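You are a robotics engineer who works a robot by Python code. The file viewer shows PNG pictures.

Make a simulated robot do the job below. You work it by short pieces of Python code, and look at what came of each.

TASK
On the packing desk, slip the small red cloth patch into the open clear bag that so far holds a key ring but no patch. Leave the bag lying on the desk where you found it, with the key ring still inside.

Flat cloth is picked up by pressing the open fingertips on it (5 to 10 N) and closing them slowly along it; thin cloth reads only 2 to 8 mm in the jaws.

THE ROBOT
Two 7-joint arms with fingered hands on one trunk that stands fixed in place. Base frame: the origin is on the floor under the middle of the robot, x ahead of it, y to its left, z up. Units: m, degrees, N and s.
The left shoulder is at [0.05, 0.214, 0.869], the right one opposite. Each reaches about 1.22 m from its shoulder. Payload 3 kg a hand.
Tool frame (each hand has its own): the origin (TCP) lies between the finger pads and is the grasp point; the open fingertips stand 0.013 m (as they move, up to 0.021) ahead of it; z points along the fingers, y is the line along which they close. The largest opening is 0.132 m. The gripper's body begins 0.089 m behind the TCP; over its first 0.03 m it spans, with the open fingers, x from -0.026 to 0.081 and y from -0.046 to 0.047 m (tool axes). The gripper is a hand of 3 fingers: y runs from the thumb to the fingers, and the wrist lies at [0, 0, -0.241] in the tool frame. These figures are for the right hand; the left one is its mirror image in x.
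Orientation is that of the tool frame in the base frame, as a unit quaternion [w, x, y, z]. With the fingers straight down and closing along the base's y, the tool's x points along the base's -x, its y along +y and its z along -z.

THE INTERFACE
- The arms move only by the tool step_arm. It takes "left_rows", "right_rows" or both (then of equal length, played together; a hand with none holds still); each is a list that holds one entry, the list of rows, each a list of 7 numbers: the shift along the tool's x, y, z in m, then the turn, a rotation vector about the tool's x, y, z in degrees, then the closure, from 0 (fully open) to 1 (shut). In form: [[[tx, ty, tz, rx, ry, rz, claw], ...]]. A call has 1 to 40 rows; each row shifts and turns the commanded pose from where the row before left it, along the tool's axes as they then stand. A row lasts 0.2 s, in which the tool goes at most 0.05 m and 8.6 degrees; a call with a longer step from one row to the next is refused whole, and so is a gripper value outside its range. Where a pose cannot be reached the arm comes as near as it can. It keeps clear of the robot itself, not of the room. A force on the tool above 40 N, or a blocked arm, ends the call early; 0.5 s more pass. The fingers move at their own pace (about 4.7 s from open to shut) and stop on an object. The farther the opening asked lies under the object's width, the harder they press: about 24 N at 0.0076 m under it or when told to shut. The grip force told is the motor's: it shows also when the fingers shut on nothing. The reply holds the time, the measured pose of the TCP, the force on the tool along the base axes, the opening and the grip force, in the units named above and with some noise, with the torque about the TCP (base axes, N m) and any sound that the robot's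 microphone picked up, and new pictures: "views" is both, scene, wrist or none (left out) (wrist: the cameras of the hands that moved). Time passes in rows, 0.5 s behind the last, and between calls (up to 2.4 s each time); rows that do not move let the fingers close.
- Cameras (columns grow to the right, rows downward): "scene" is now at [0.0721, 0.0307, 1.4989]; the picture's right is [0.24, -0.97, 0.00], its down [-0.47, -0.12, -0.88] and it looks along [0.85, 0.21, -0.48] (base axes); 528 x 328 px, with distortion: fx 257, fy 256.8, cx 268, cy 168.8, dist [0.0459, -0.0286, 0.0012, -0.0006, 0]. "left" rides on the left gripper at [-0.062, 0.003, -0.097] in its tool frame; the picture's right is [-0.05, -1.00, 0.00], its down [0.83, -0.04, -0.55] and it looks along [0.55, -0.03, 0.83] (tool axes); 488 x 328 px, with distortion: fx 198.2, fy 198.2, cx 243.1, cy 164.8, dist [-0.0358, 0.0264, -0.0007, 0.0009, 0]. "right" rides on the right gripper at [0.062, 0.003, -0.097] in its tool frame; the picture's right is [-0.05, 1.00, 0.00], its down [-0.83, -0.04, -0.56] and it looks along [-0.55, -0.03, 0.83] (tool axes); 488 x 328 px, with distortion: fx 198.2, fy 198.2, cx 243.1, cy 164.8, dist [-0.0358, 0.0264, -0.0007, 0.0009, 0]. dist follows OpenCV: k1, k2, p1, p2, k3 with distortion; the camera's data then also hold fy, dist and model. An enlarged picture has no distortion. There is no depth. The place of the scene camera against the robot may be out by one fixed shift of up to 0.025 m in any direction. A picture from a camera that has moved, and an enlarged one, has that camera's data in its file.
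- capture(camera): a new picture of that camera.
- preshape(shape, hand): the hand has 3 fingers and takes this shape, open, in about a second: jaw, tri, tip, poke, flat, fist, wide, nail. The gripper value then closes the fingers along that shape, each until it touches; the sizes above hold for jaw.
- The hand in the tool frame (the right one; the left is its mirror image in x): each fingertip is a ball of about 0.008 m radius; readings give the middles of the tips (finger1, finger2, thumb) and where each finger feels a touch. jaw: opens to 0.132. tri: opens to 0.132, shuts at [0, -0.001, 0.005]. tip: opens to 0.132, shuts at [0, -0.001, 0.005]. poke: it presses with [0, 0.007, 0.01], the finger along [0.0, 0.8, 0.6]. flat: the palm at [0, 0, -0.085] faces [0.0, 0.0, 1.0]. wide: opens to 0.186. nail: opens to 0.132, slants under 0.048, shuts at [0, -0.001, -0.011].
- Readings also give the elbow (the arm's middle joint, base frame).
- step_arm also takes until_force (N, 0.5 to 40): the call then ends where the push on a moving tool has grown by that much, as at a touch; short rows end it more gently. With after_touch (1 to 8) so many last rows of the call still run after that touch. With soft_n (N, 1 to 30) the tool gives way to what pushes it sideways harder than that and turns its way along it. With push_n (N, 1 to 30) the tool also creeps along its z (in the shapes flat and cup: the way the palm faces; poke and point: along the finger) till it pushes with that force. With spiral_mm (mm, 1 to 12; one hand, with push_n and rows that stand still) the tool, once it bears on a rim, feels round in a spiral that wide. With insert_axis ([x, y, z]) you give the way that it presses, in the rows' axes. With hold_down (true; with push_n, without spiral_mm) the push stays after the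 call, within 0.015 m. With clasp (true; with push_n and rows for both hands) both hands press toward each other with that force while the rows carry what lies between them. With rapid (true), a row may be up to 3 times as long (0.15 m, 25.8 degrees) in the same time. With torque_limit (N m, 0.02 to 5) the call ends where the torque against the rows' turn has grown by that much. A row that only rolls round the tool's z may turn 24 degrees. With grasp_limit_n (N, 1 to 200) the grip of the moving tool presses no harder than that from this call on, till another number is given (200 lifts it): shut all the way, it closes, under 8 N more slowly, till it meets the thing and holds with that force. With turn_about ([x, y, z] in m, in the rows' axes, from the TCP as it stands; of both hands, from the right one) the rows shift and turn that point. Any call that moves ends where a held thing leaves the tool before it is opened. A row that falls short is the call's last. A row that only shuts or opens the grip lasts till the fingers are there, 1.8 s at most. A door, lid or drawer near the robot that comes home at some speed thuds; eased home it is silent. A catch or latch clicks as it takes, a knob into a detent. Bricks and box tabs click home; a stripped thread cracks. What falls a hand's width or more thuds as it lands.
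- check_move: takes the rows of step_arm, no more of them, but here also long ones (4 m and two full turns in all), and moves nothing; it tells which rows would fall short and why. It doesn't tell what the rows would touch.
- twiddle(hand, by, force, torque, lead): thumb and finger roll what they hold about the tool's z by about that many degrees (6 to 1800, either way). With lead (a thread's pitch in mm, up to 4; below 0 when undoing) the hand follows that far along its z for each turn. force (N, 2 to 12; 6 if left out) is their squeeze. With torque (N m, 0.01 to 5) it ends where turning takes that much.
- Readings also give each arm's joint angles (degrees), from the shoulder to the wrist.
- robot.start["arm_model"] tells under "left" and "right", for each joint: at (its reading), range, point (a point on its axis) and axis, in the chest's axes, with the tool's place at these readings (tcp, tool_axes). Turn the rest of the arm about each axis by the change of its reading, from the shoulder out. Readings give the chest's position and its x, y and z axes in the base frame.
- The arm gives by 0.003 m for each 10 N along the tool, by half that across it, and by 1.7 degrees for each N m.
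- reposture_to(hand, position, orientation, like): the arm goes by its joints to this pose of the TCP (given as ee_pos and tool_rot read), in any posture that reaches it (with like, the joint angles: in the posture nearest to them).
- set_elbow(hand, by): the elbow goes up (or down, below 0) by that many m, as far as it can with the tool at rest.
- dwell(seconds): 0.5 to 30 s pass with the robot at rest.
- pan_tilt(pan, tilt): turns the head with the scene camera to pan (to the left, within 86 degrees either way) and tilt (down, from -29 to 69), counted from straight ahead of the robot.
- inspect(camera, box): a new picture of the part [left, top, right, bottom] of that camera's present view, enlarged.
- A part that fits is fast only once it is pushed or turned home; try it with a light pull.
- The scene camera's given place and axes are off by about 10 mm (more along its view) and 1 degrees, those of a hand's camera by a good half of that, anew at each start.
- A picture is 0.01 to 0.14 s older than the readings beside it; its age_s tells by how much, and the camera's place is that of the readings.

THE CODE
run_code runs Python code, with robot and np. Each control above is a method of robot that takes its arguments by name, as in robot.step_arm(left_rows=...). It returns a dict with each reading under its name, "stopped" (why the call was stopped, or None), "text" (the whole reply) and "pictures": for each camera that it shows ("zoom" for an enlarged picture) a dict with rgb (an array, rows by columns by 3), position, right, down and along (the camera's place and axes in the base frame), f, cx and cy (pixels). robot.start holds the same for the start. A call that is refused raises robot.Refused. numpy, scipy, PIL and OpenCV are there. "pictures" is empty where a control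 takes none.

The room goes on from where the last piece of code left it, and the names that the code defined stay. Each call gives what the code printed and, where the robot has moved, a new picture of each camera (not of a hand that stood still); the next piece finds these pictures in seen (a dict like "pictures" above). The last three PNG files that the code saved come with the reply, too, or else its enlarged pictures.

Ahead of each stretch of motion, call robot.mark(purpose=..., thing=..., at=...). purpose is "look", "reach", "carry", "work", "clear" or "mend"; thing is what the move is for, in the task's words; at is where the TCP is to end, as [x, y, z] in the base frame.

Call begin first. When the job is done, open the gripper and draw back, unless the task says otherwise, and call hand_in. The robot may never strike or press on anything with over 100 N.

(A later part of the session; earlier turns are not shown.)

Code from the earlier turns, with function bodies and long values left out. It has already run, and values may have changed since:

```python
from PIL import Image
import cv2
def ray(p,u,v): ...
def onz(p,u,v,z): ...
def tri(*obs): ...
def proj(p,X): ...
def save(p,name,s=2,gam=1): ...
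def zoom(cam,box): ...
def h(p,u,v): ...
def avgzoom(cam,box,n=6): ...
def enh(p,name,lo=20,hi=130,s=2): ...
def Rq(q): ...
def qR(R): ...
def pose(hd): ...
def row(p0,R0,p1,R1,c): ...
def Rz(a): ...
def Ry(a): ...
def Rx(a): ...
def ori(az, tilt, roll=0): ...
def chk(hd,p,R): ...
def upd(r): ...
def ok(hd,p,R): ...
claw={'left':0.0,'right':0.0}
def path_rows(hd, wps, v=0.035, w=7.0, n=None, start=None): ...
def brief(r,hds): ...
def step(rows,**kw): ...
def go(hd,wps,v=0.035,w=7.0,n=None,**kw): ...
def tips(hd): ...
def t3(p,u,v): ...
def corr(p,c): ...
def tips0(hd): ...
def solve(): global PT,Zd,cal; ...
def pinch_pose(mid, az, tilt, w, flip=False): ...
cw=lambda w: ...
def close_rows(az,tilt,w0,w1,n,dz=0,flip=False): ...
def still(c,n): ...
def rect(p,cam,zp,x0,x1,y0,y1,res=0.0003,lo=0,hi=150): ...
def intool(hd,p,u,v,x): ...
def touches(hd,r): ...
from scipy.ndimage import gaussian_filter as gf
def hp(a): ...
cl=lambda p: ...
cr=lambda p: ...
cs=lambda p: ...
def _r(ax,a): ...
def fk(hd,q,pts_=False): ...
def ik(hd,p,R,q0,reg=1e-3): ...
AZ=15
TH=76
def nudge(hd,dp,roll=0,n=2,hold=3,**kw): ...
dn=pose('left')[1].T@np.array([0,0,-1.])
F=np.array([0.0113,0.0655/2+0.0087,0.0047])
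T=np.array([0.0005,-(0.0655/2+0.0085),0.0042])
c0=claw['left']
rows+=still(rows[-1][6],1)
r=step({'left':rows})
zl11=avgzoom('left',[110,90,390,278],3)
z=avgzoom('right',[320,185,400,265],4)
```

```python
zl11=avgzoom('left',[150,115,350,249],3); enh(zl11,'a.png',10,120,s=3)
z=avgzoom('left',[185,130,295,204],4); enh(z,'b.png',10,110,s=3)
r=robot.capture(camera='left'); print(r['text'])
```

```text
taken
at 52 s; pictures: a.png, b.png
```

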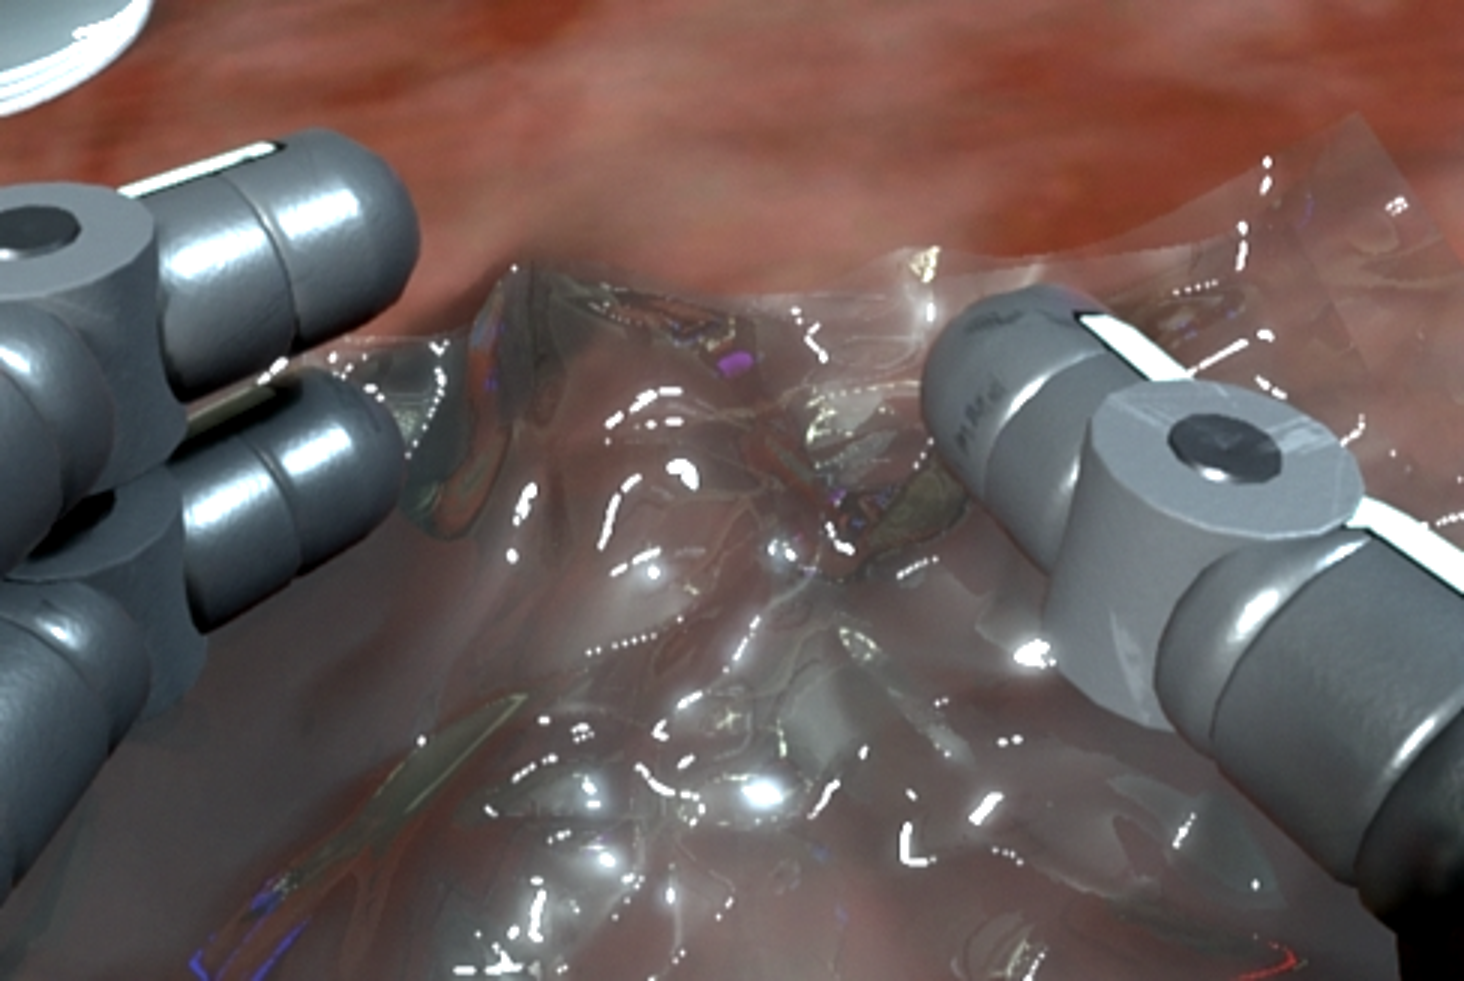

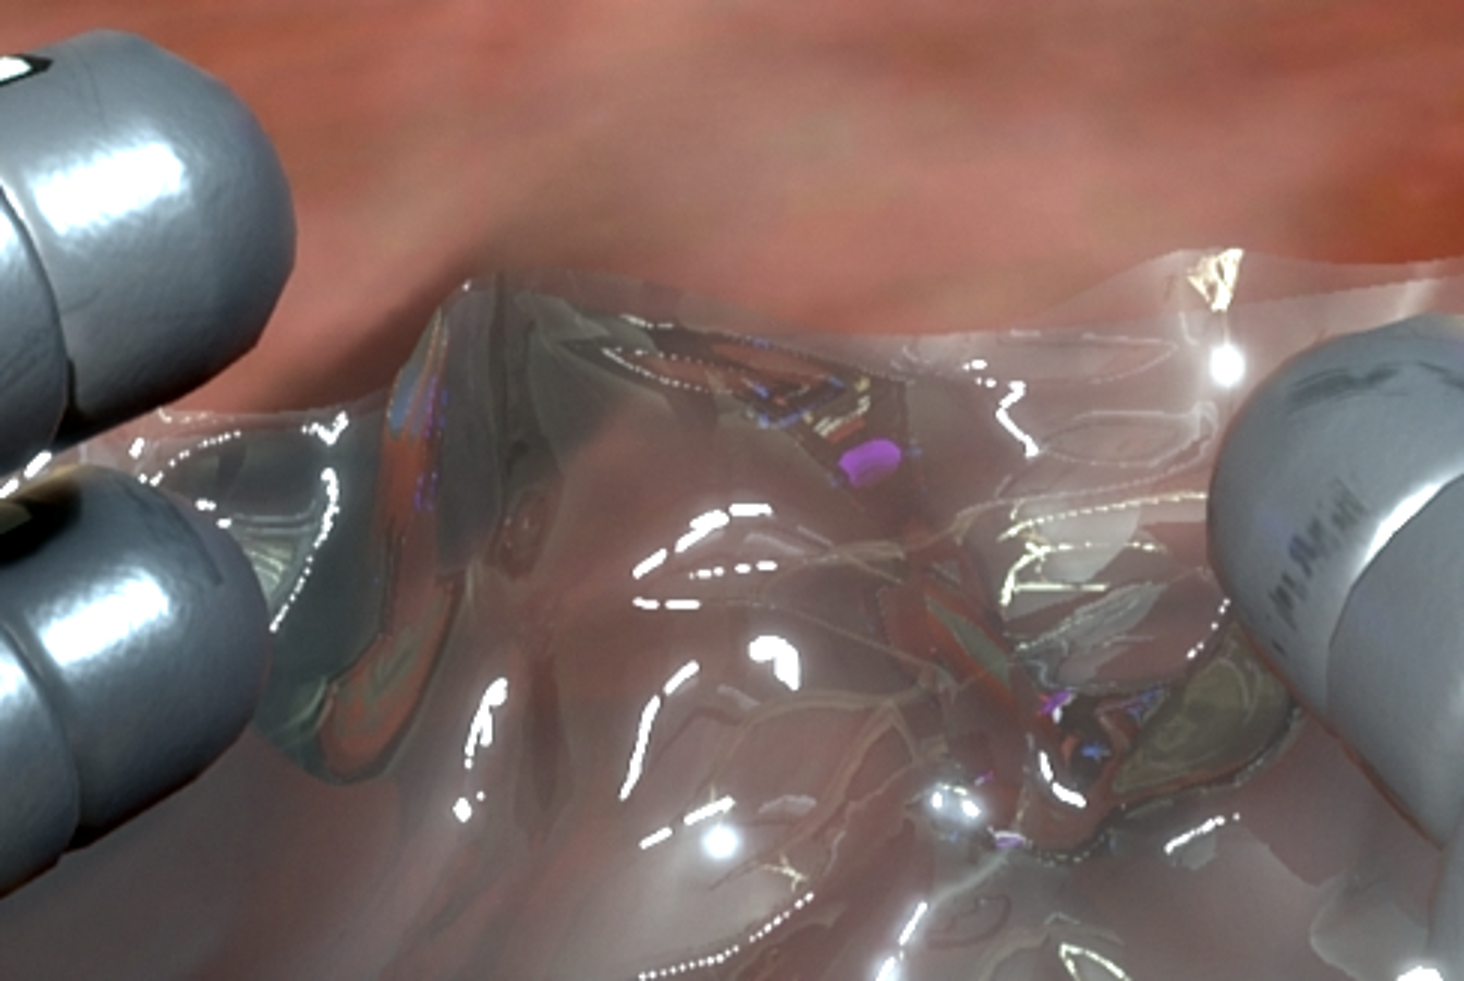

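```python
from scipy.optimize import fsolve
def gauge_pose(pin,az,w,gap,bias=0.0):
    F=np.array([0.0113,w/2+0.0087,0.0047]); T=np.array([0.0005,-(w/2+0.0085),0.0042]); N=np.array([0.005,-0.0015-0.042*w,0.010])
    def f(x):
        dn=-ori(az,x[0],x[1])[2]
        return [1e3*(dn@N-0.0086-gap),1e3*(dn@(T+N)-bias-dn@F-0.0083)]
    x=fsolve(f,[67,10]); R=ori(az,*x)
    return np.array(pin)+[0,0,0.0083]-R@F,R,x
for w in (0.066,0.05,0.035,0.02,0.01): print(w,gauge_pose([0,0,0],AZ,w,0.0005)[2])
robot.mark(purpose='mend',thing='pinch only the top sheet of the bag',at=[1.07,0.158,0.717])
rows=close_rows(AZ,TH,0.041,0.066,7,dz=-0.002); c0=rows[-1][6]
d=pose('left')[1].T@np.array([0,0,0.003]); rows+=[[*map(float,d),0,0,0,c0]]*2
r=step({'left':rows}); print(tips('left'))
PIN=np.array([1.060,0.200,0.7005])
p,R,x=gauge_pose(PIN+[0,0,0.006],AZ,0.066,0.0005)
r=go('left',[(p,R,c0)],w=3); print(tips('left'))
zl12=avgzoom('left',[110,90,390,278],3); enh(zl12,'a.png',0,130,s=3)
```

```text
0.066 [65.78210227  6.95059959]
0.05 [65.78935386  8.58102779]
0.035 [65.73812145 10.988389  ]
0.02 [65.46853387 15.22597294]
0.01 [64.83159238 20.38533977]
t 54.2 stopped None
left {'ee_pos': [1.0687, 0.1582, 0.7179], 'tool_rot': [0.605, -0.054, 0.786, 0.12], 'force': [1.3, 1.2, 0.4], 'torque': [-0.01, 0.0, -0.03], 'width': 0.044, 'finger_force': 0.0, 'shape': 'tip', 'fingertips': [[-0.0117, 0.0266, 0.0042], [0.0124, 0.0298, 0.0036], [-0.0002, -0.0274, 0.0026]], 'joint angles': [-13.0, 34.3, 1.6, 4.5, 59.5, -9.5, 33.6], "joints allow a turn about the tool's z of": [200.0, -160.0]}
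[[1.0696 0.1842 0.7314]
 [1.062  0.1886 0.7088]
 [1.0775 0.1324 0.7141]]
t 55.9 stopped None
left {'ee_pos': [1.069, 0.1588, 0.7244], 'tool_rot': [0.531, -0.058, 0.839, 0.104], 'force': [0.8, -0.1, -0.2], 'torque': [-0.01, 0.0, 0.02], 'width': 0.0652, 'finger_force': 0.1, 'shape': 'tip', 'fingertips': [[-0.0118, 0.04, 0.0049], [0.0123, 0.0405, 0.0047], [-0.0002, -0.0423, 0.0048]], 'joint angles': [-9.1, 33.1, -0.6, 3.8, 95.0, -7.8, -1.6], "joints allow a turn about the tool's z of": [170.0, -220.0]}
[[1.0701 0.1987 0.7375]
 [1.0594 0.1994 0.7159]
 [1.0821 0.1188 0.7178]]
at 56 s; pictures: scene, left, a.png
```

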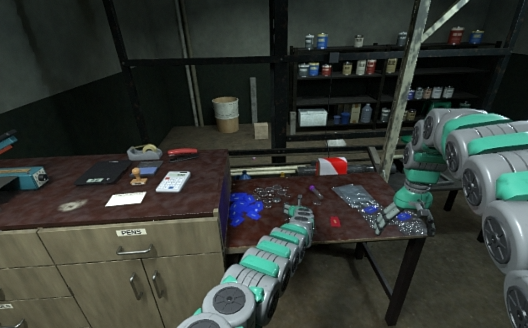

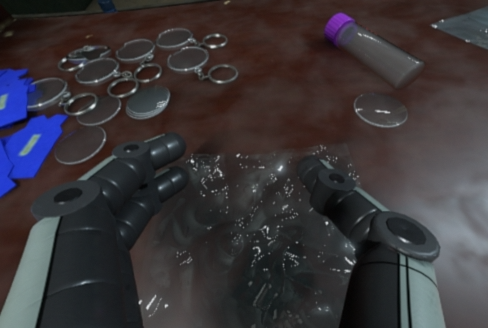

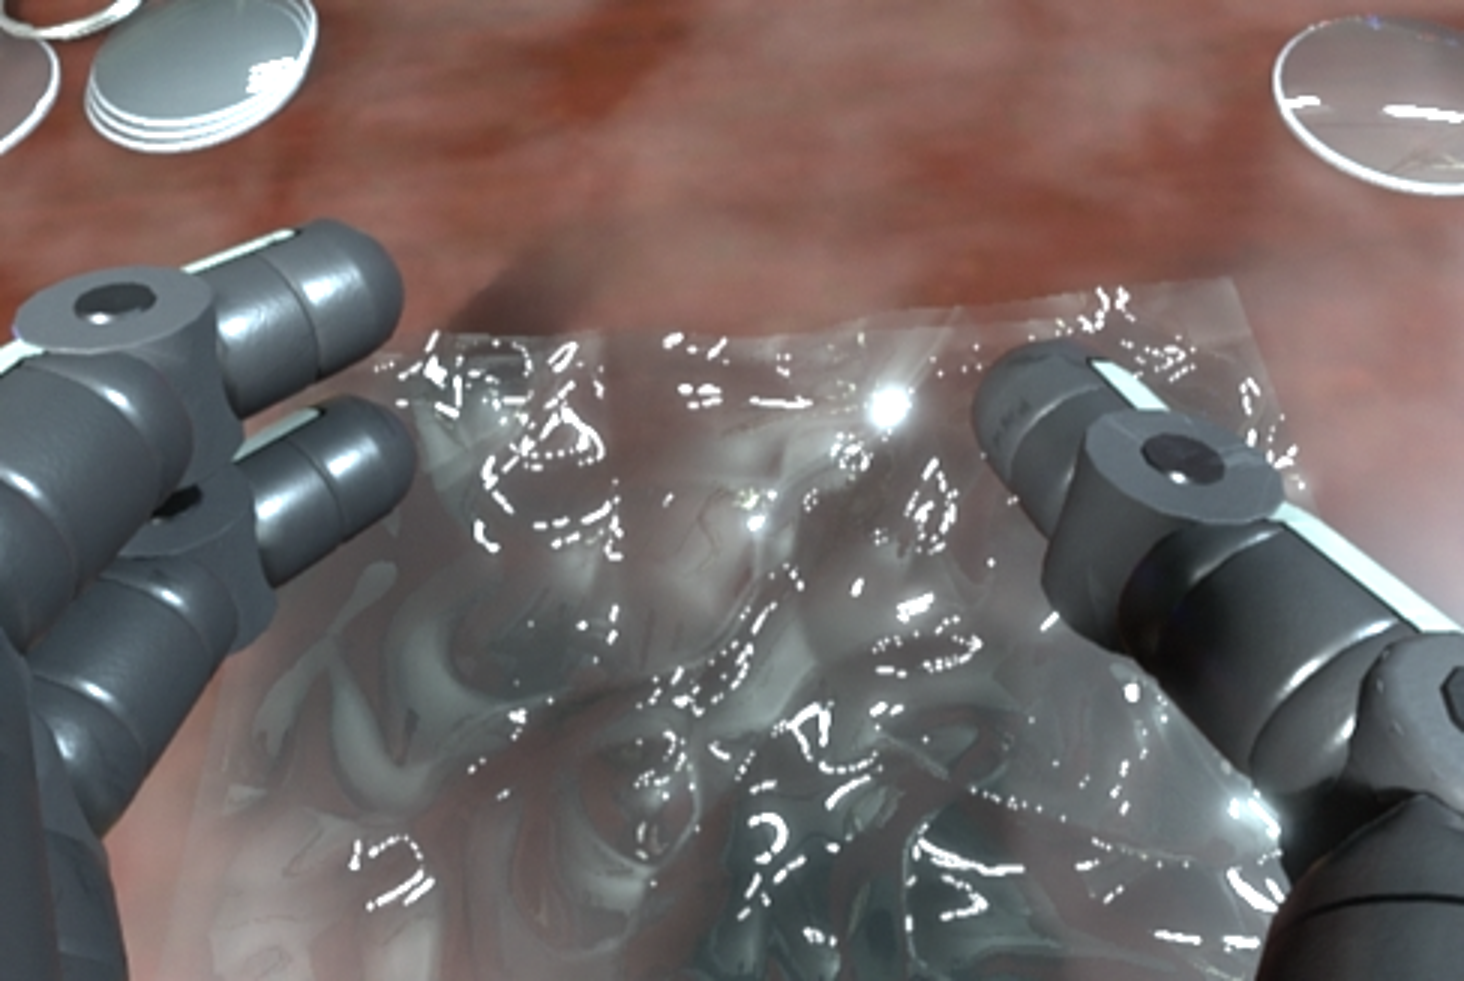

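```python
zl13=avgzoom('left',[90,100,430,328],4)
def grid(im,x1,y1,res,st=0.02):
    im=im.copy()
    for x in np.arange(0.6,1.4,st):
        v=int(round((x1-x)/res))
        if 0<=v<im.shape[0]: cv2.line(im,(0,v),(12,v),(255,255,0),1); cv2.putText(im,'%.2f'%x,(14,v+4),0,0.4,(255,255,0))
    for y in np.arange(-0.4,0.5,st):
        u=int(round((y1-y)/res))
        if 0<=u<im.shape[1]: cv2.line(im,(u,0),(u,12),(255,255,0),1); cv2.putText(im,'%.2f'%y,(u-14,24),0,0.4,(255,255,0))
    return im
Image.fromarray(grid(rect(zl13,'left',0.702,0.97,1.15,0.04,0.27,0.0002,20,120),1.15,0.27,0.0002)).save('a.png')
z=avgzoom('left',[160,125,270,199],4); enh(z,'b.png',10,110,s=2)
z=avgzoom('left',[250,120,360,194],4); enh(z,'c.png',10,110,s=2)
```

```text
at 56 s; pictures: a.png, b.png, c.png
```

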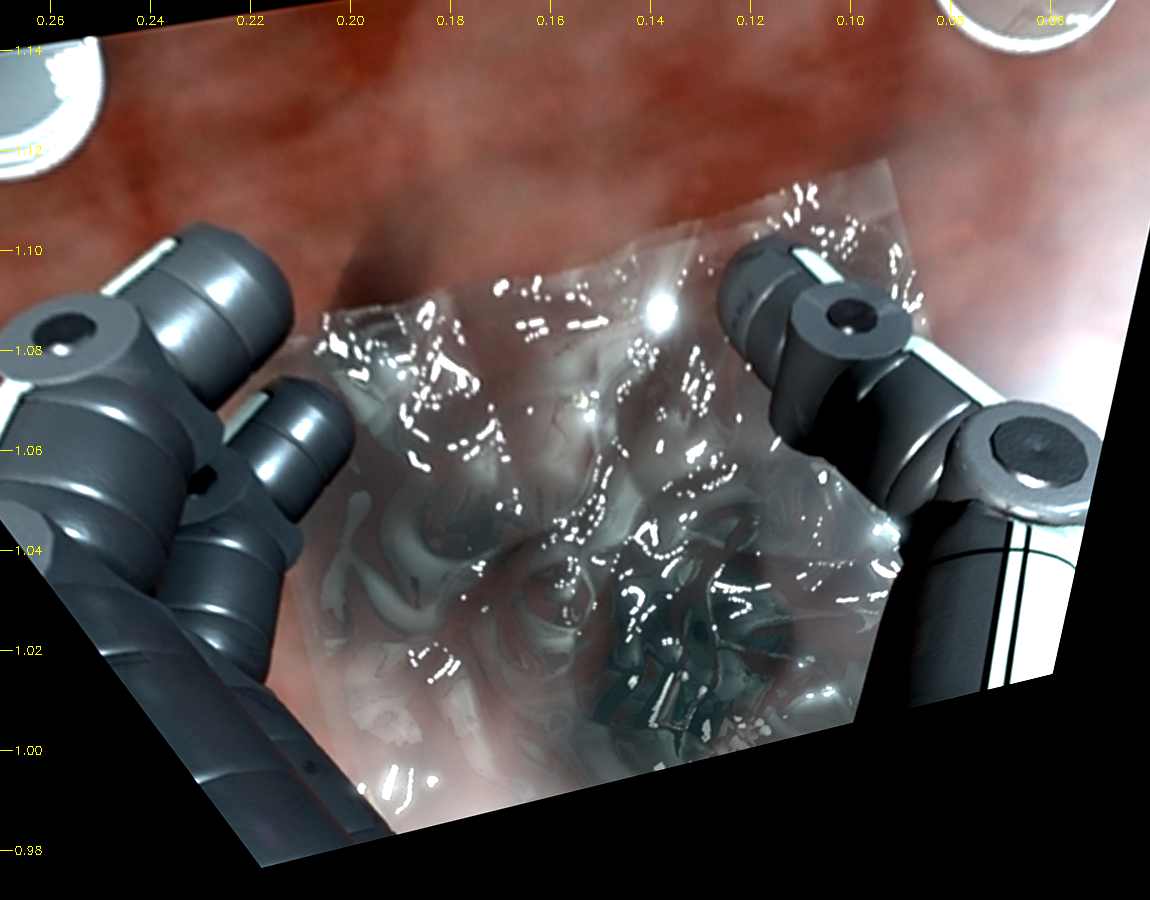

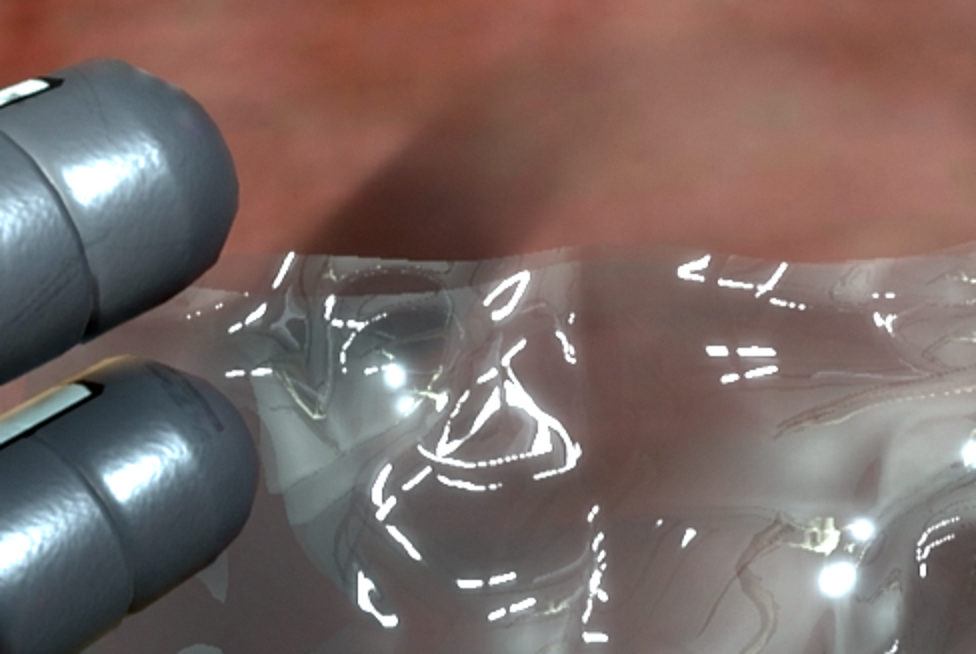

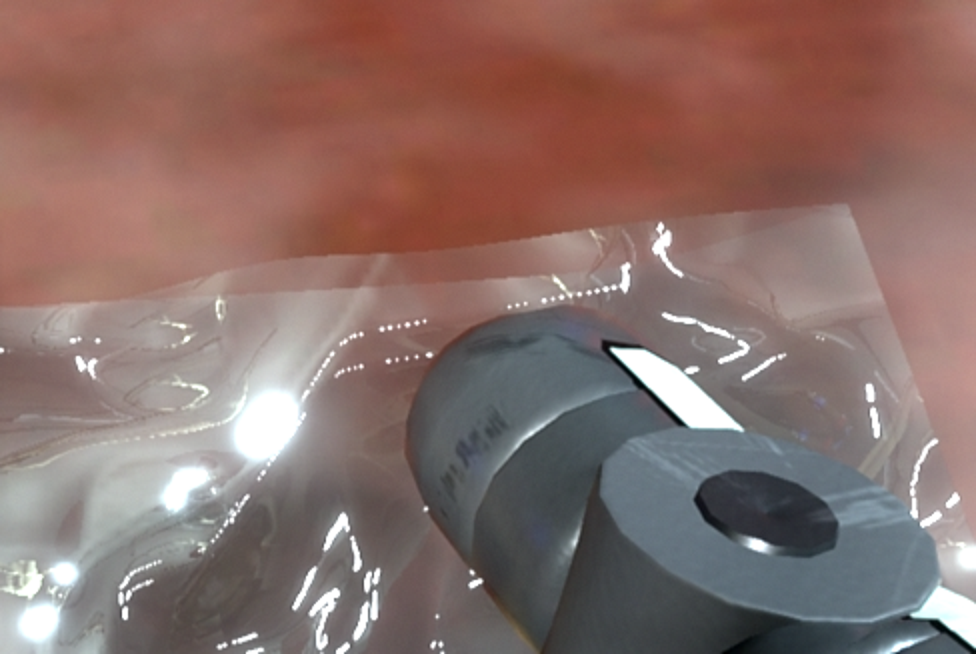

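```python
PIN=np.array([1.0654,0.1893,0.7005]); c0=claw['left']
p,R,x=gauge_pose(PIN+[0,0,0.006],AZ,0.066,0.0005)
p0,R0=pose('left')
rows=path_rows('left',[(p,R,c0)],n=3)+path_rows('left',[(p-[0,0,0.008],R,c0)],n=7,start=(p,R))+still(c0,4)
r=step({'left':rows}); print(tips('left'),touches('left',r))
```

```text
t 59.1 stopped None
left {'ee_pos': [1.0752, 0.1471, 0.716], 'tool_rot': [0.532, -0.058, 0.838, 0.106], 'force': [-0.9, -0.3, 3.0], 'mean force': [-0.5, -0.28, 2.82], 'torque': [0.03, -0.03, -0.03], 'width': 0.0663, 'finger_force': 0.2, 'shape': 'tip', 'fingertips': [[-0.0115, 0.0406, 0.0059], [0.0123, 0.0405, 0.0047], [-0.0002, -0.0423, 0.0048]], 'touch': [None, [0.0154, 0.0424, 0.0135], [0.0054, -0.0466, 0.014]], 'joint angles': [-7.6, 35.1, -2.2, 0.9, 106.3, -8.7, -14.5], "joints allow a turn about the tool's z of": [160.0, -200.0]}
[[1.0768 0.1877 0.7287]
 [1.0656 0.1877 0.7076]
 [1.0884 0.1072 0.7093]] [None, array([1.0716, 0.1917, 0.7014]), array([1.095 , 0.1053, 0.7   ])]
at 59 s; pictures: scene, left
```

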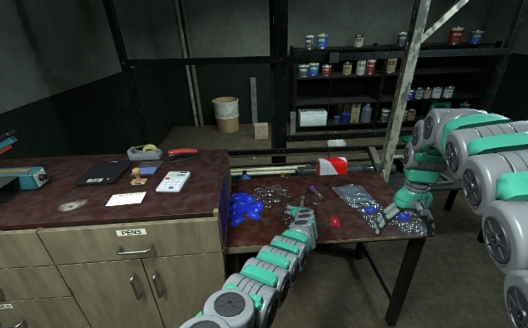

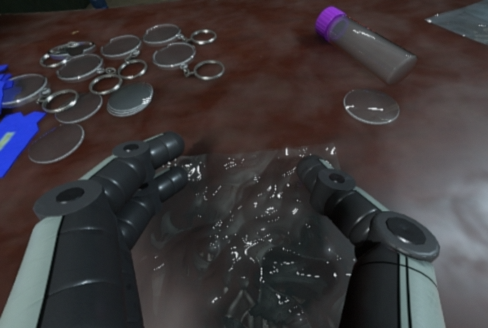

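```python
def gauge_rows(w0,w1,n,g0,g1,b0=0,b1=0,dz=0):
    ws=np.linspace(w0,w1,n+1); ps=[gauge_pose([0,0,-dz*i/n],AZ,max(w,0.012),g0+(g1-g0)*i/n,b0+(b1-b0)*i/n)[:2] for i,w in enumerate(ws)]
    return [row(*ps[i],*ps[i+1],cw(ws[i+1])) for i in range(n)]
robot.mark(purpose='work',thing='draw the top sheet of the bag into a fold',at=[1.073,0.156,0.716])
rows=gauge_rows(0.066,0.066,1,0.0005,0.0005,0,0.0008,0.0003)+gauge_rows(0.066,0.050,5,0.0005,0.0005,0.0008,0.0008); rows+=still(rows[-1][6],3)
r=step({'left':rows}); print(tips('left'),touches('left',r))
z=avgzoom('left',[150,110,370,258],3); enh(z,'a.png',10,120,s=3)
```

```text
t 61.2 stopped None
left {'ee_pos': [1.0737, 0.1546, 0.7152], 'tool_rot': [0.536, -0.04, 0.836, 0.112], 'force': [0.0, -0.6, 5.2], 'mean force': [-0.26, -0.23, 5.81], 'torque': [-0.05, -0.06, 0.01], 'width': 0.0499, 'finger_force': 0.0, 'shape': 'tip', 'fingertips': [[-0.012, 0.0327, 0.0062], [0.0123, 0.0357, 0.0061], [0.0, -0.0333, 0.0039]], 'touch': [None, None, [0.0047, -0.0376, 0.0138]], 'joint angles': [-8.3, 34.3, -1.3, 2.4, 97.9, -7.9, -7.4], "joints allow a turn about the tool's z of": [160.0, -210.0]}
[[1.0782 0.1872 0.7283]
 [1.0672 0.1913 0.7068]
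 [1.0834 0.1231 0.7088]] [None, None, array([1.091 , 0.1215, 0.7   ])]
at 61 s; pictures: scene, left, a.png
```

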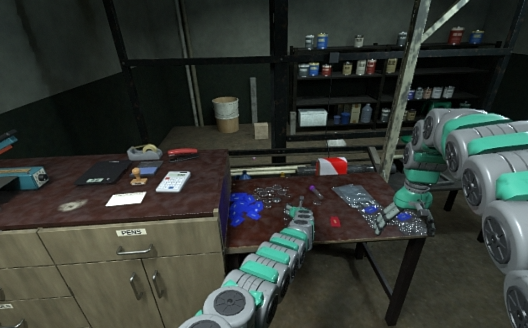

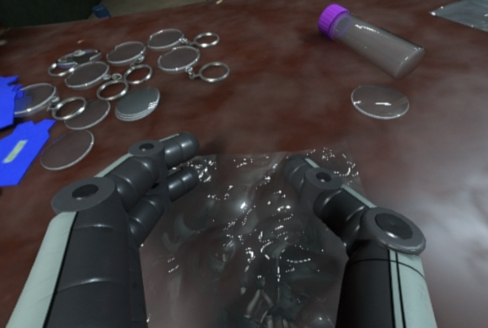

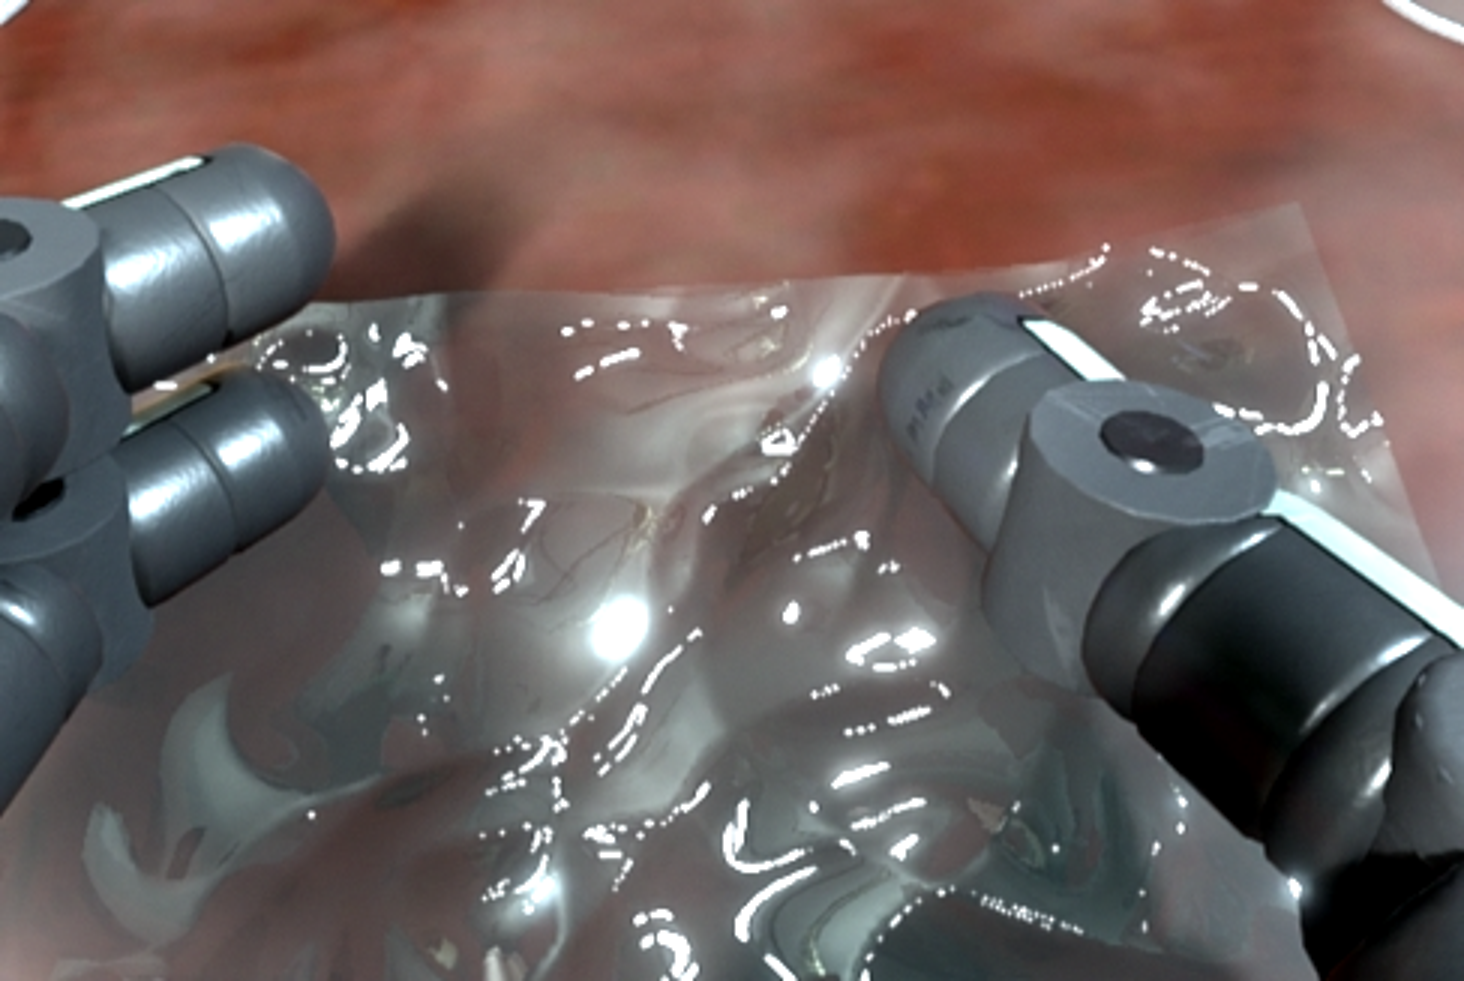

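```python
print(gauge_pose([0,0,0],AZ,0.05,0.0,0.0008)[2])
rows=gauge_rows(0.05,0.05,3,0.0005,0.0,0.0008,0.0008,0.0)+gauge_rows(0.05,0.04,3,0.0,0.0,0.0008,0.0008); rows+=still(rows[-1][6],3)
r=step({'left':rows}); print(tips('left'),touches('left',r))
z=avgzoom('left',[150,110,370,258],3); enh(z,'a.png',10,120,s=3)
```

```text
[70.17362577  9.72937019]
t 63.5 stopped None
left {'ee_pos': [1.0714, 0.1592, 0.7154], 'tool_rot': [0.56, -0.024, 0.817, 0.134], 'force': [-1.6, -0.9, 9.6], 'mean force': [-1.67, -0.01, 9.63], 'torque': [0.21, 0.04, 0.03], 'width': 0.024, 'finger_force': 1.0, 'shape': 'tip', 'fingertips': [[-0.0122, 0.0181, 0.005], [0.0119, 0.021, 0.0045], [-0.0001, -0.019, 0.0029]], 'touch': [None, [0.0166, 0.0189, 0.0119], None], 'joint angles': [-12.6, 34.1, 1.6, 3.6, 78.8, -7.8, 9.8], "joints allow a turn about the tool's z of": [180.0, -190.0]}
[[1.077  0.1765 0.7284]
 [1.0671 0.1818 0.707 ]
 [1.0777 0.1416 0.7109]] [None, array([1.0725, 0.1822, 0.6997]), None]
at 63 s; pictures: scene, left, a.png
```

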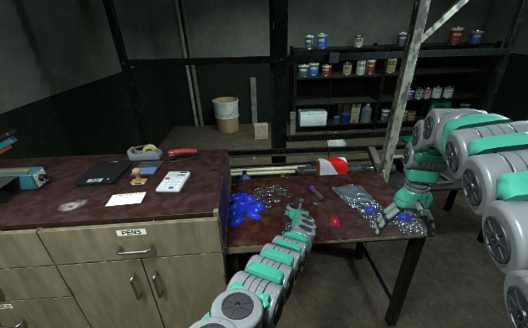

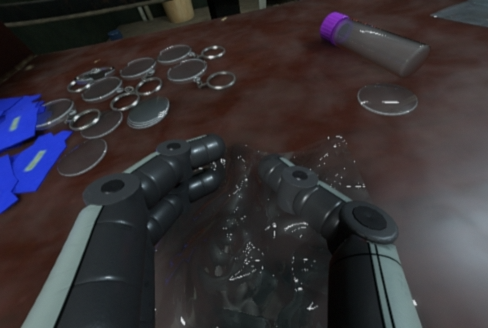

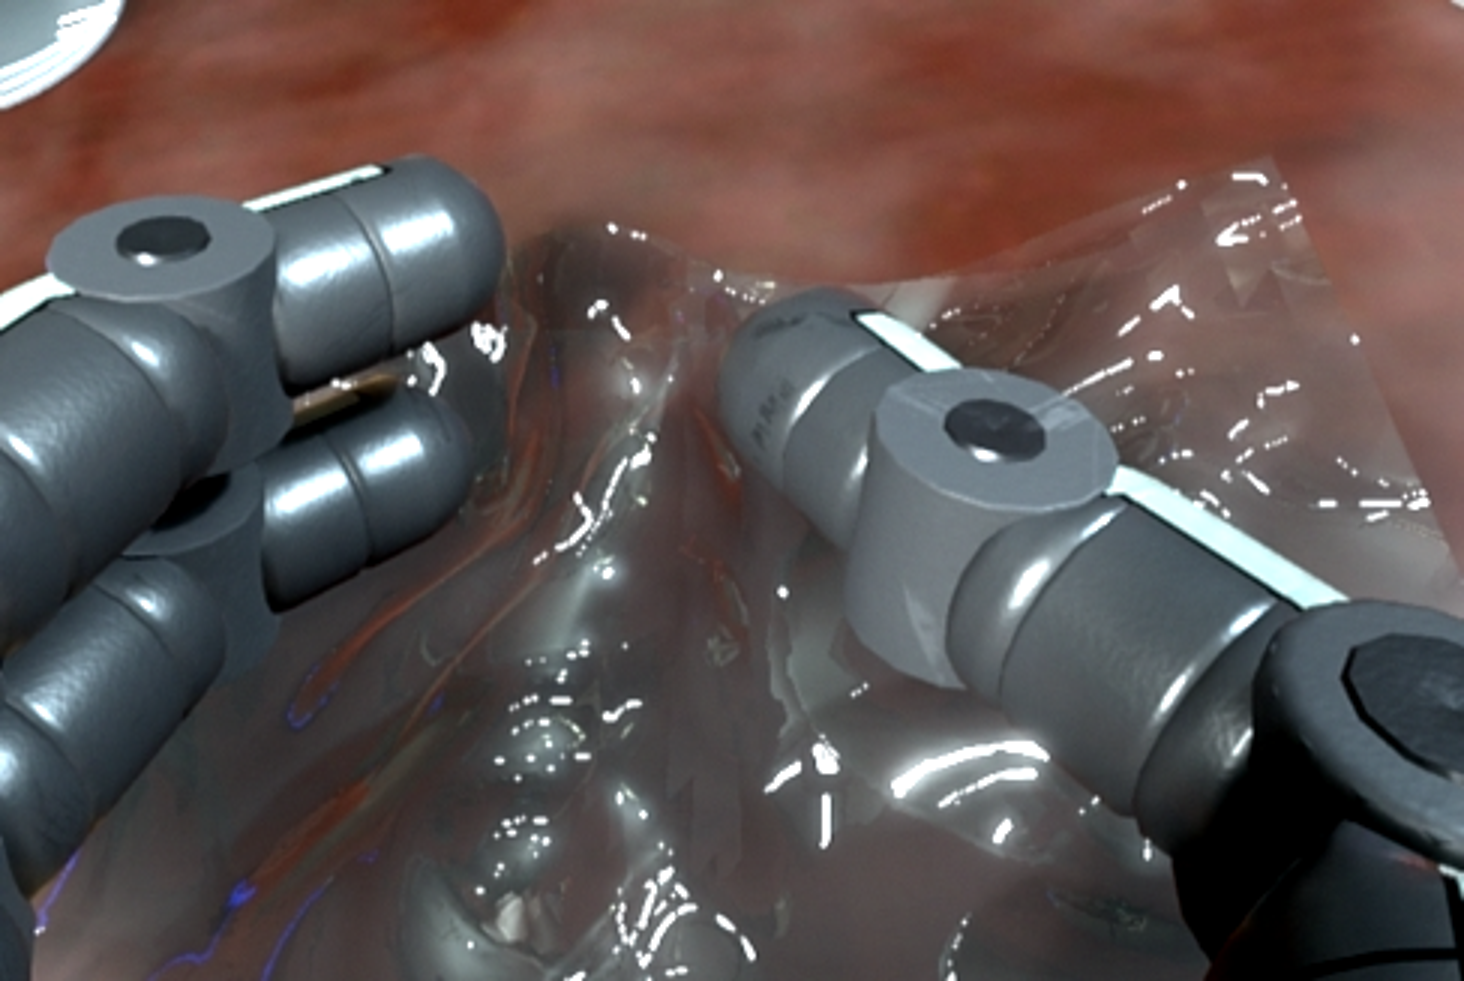

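```python
z=avgzoom('left',[200,125,285,182],6); enh(z,'a.png',10,100,s=3)
z=avgzoom('left',[265,120,365,187],6); enh(z,'b.png',10,110,s=3)
z=avgzoom('right',[320,185,400,265],4); enh(z,'c.png',0,110,s=2)
```

```text
at 63 s; pictures: a.png, b.png, c.png
```

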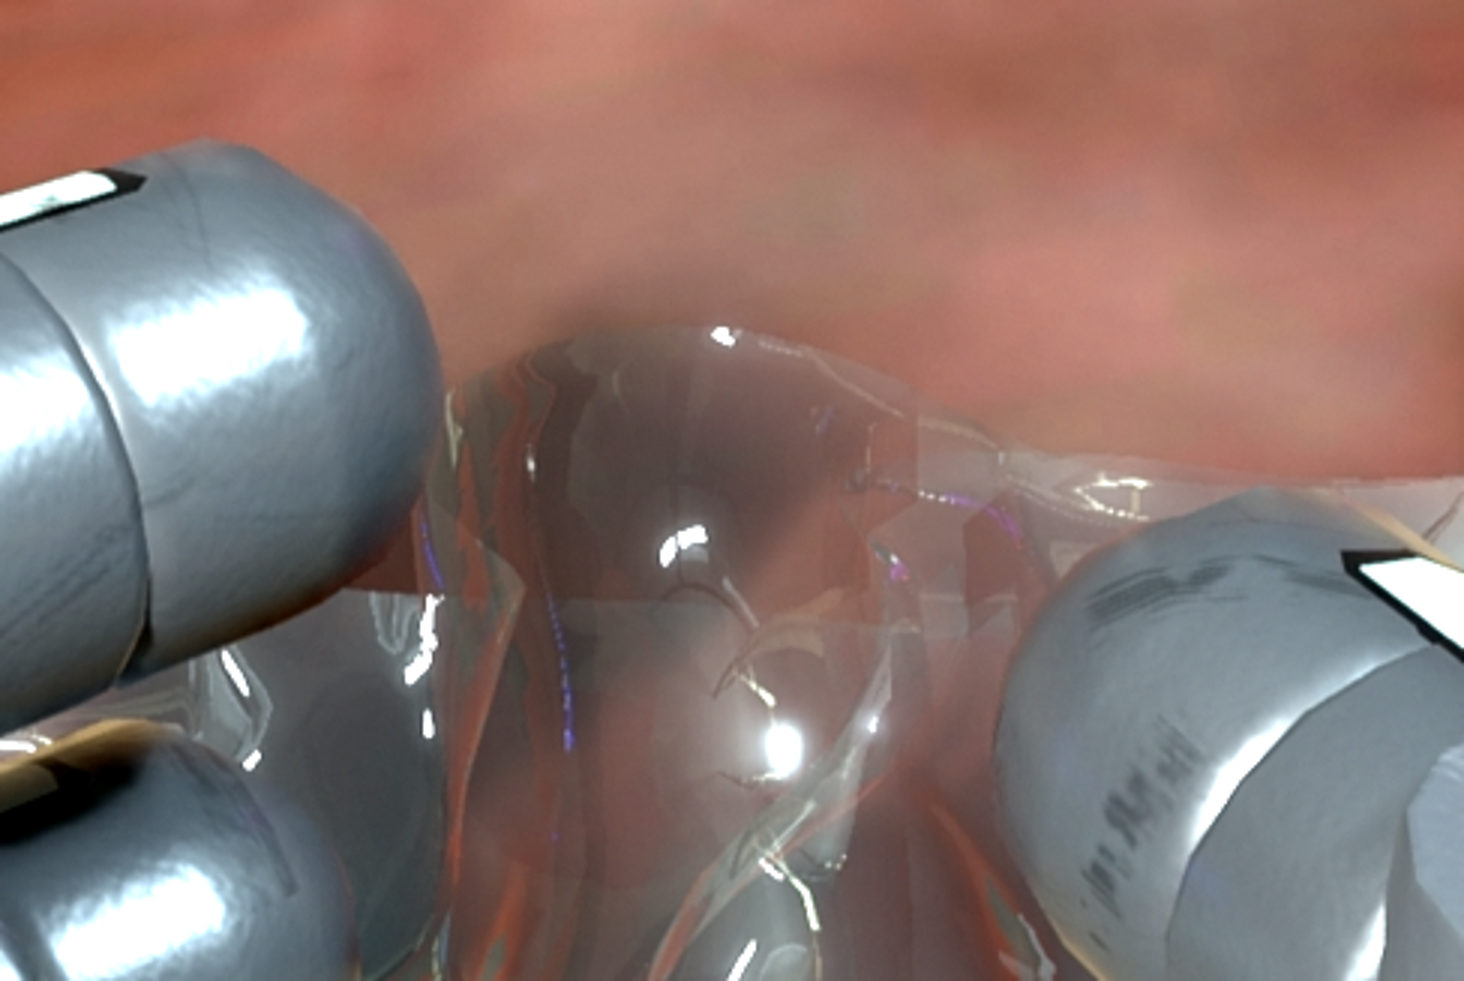

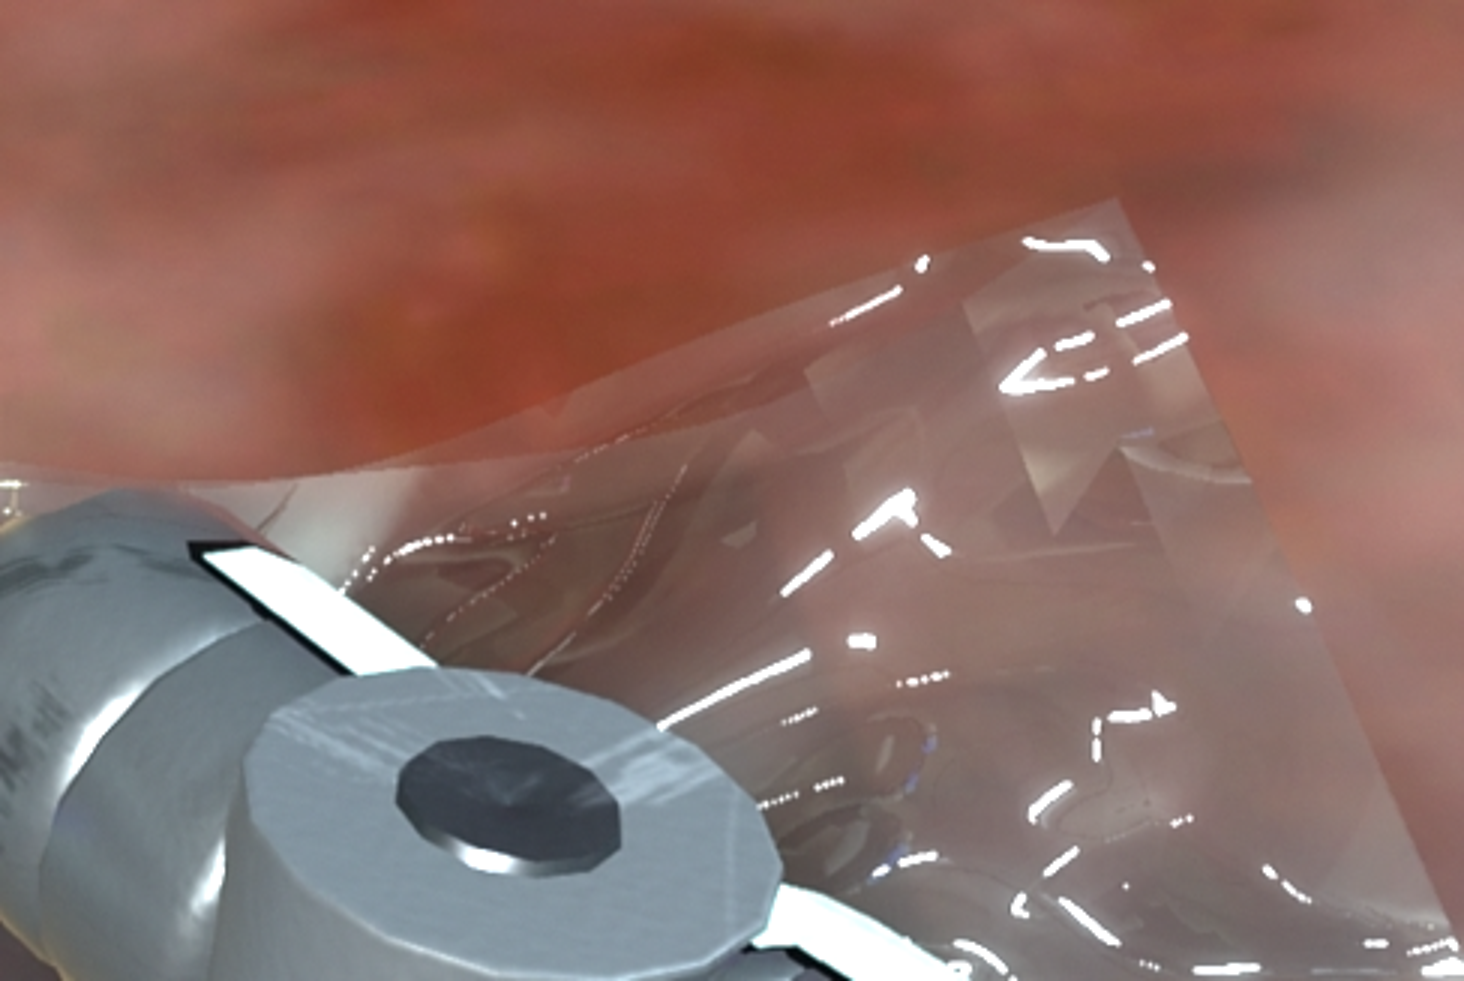

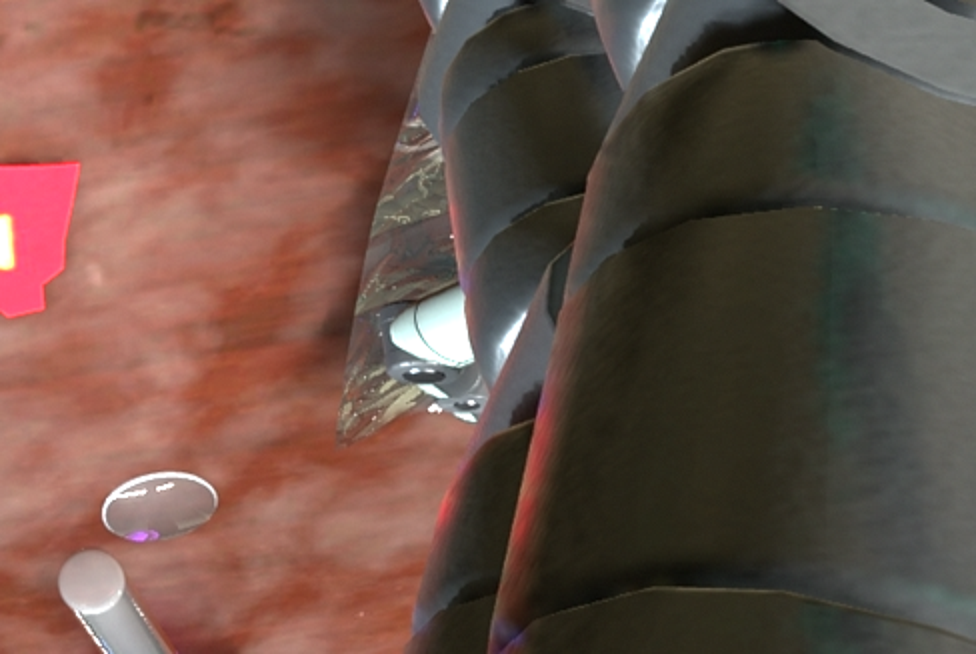

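```python
z=avgzoom('left',[100,110,430,328],6); enh(z,'a.png',10,100,s=3)
z=avgzoom('scene',[272,190,342,240],6); enh(z,'b.png',10,150,s=3)
z=avgzoom('left',[210,135,275,179],12); 
g=z['avg'][...,2]*0.5+z['avg'][...,1]*0.5-0.5*z['avg'][...,0]
g=gf(g,0.8); lo,hi=np.percentile(g,[2,90]); Image.fromarray((np.clip((g-lo)/(hi-lo),0,1)*255).astype(np.uint8)).resize((1464,984),Image.BICUBIC).save('c.png')
```

```text
at 63 s; pictures: a.png, b.png, c.png
```

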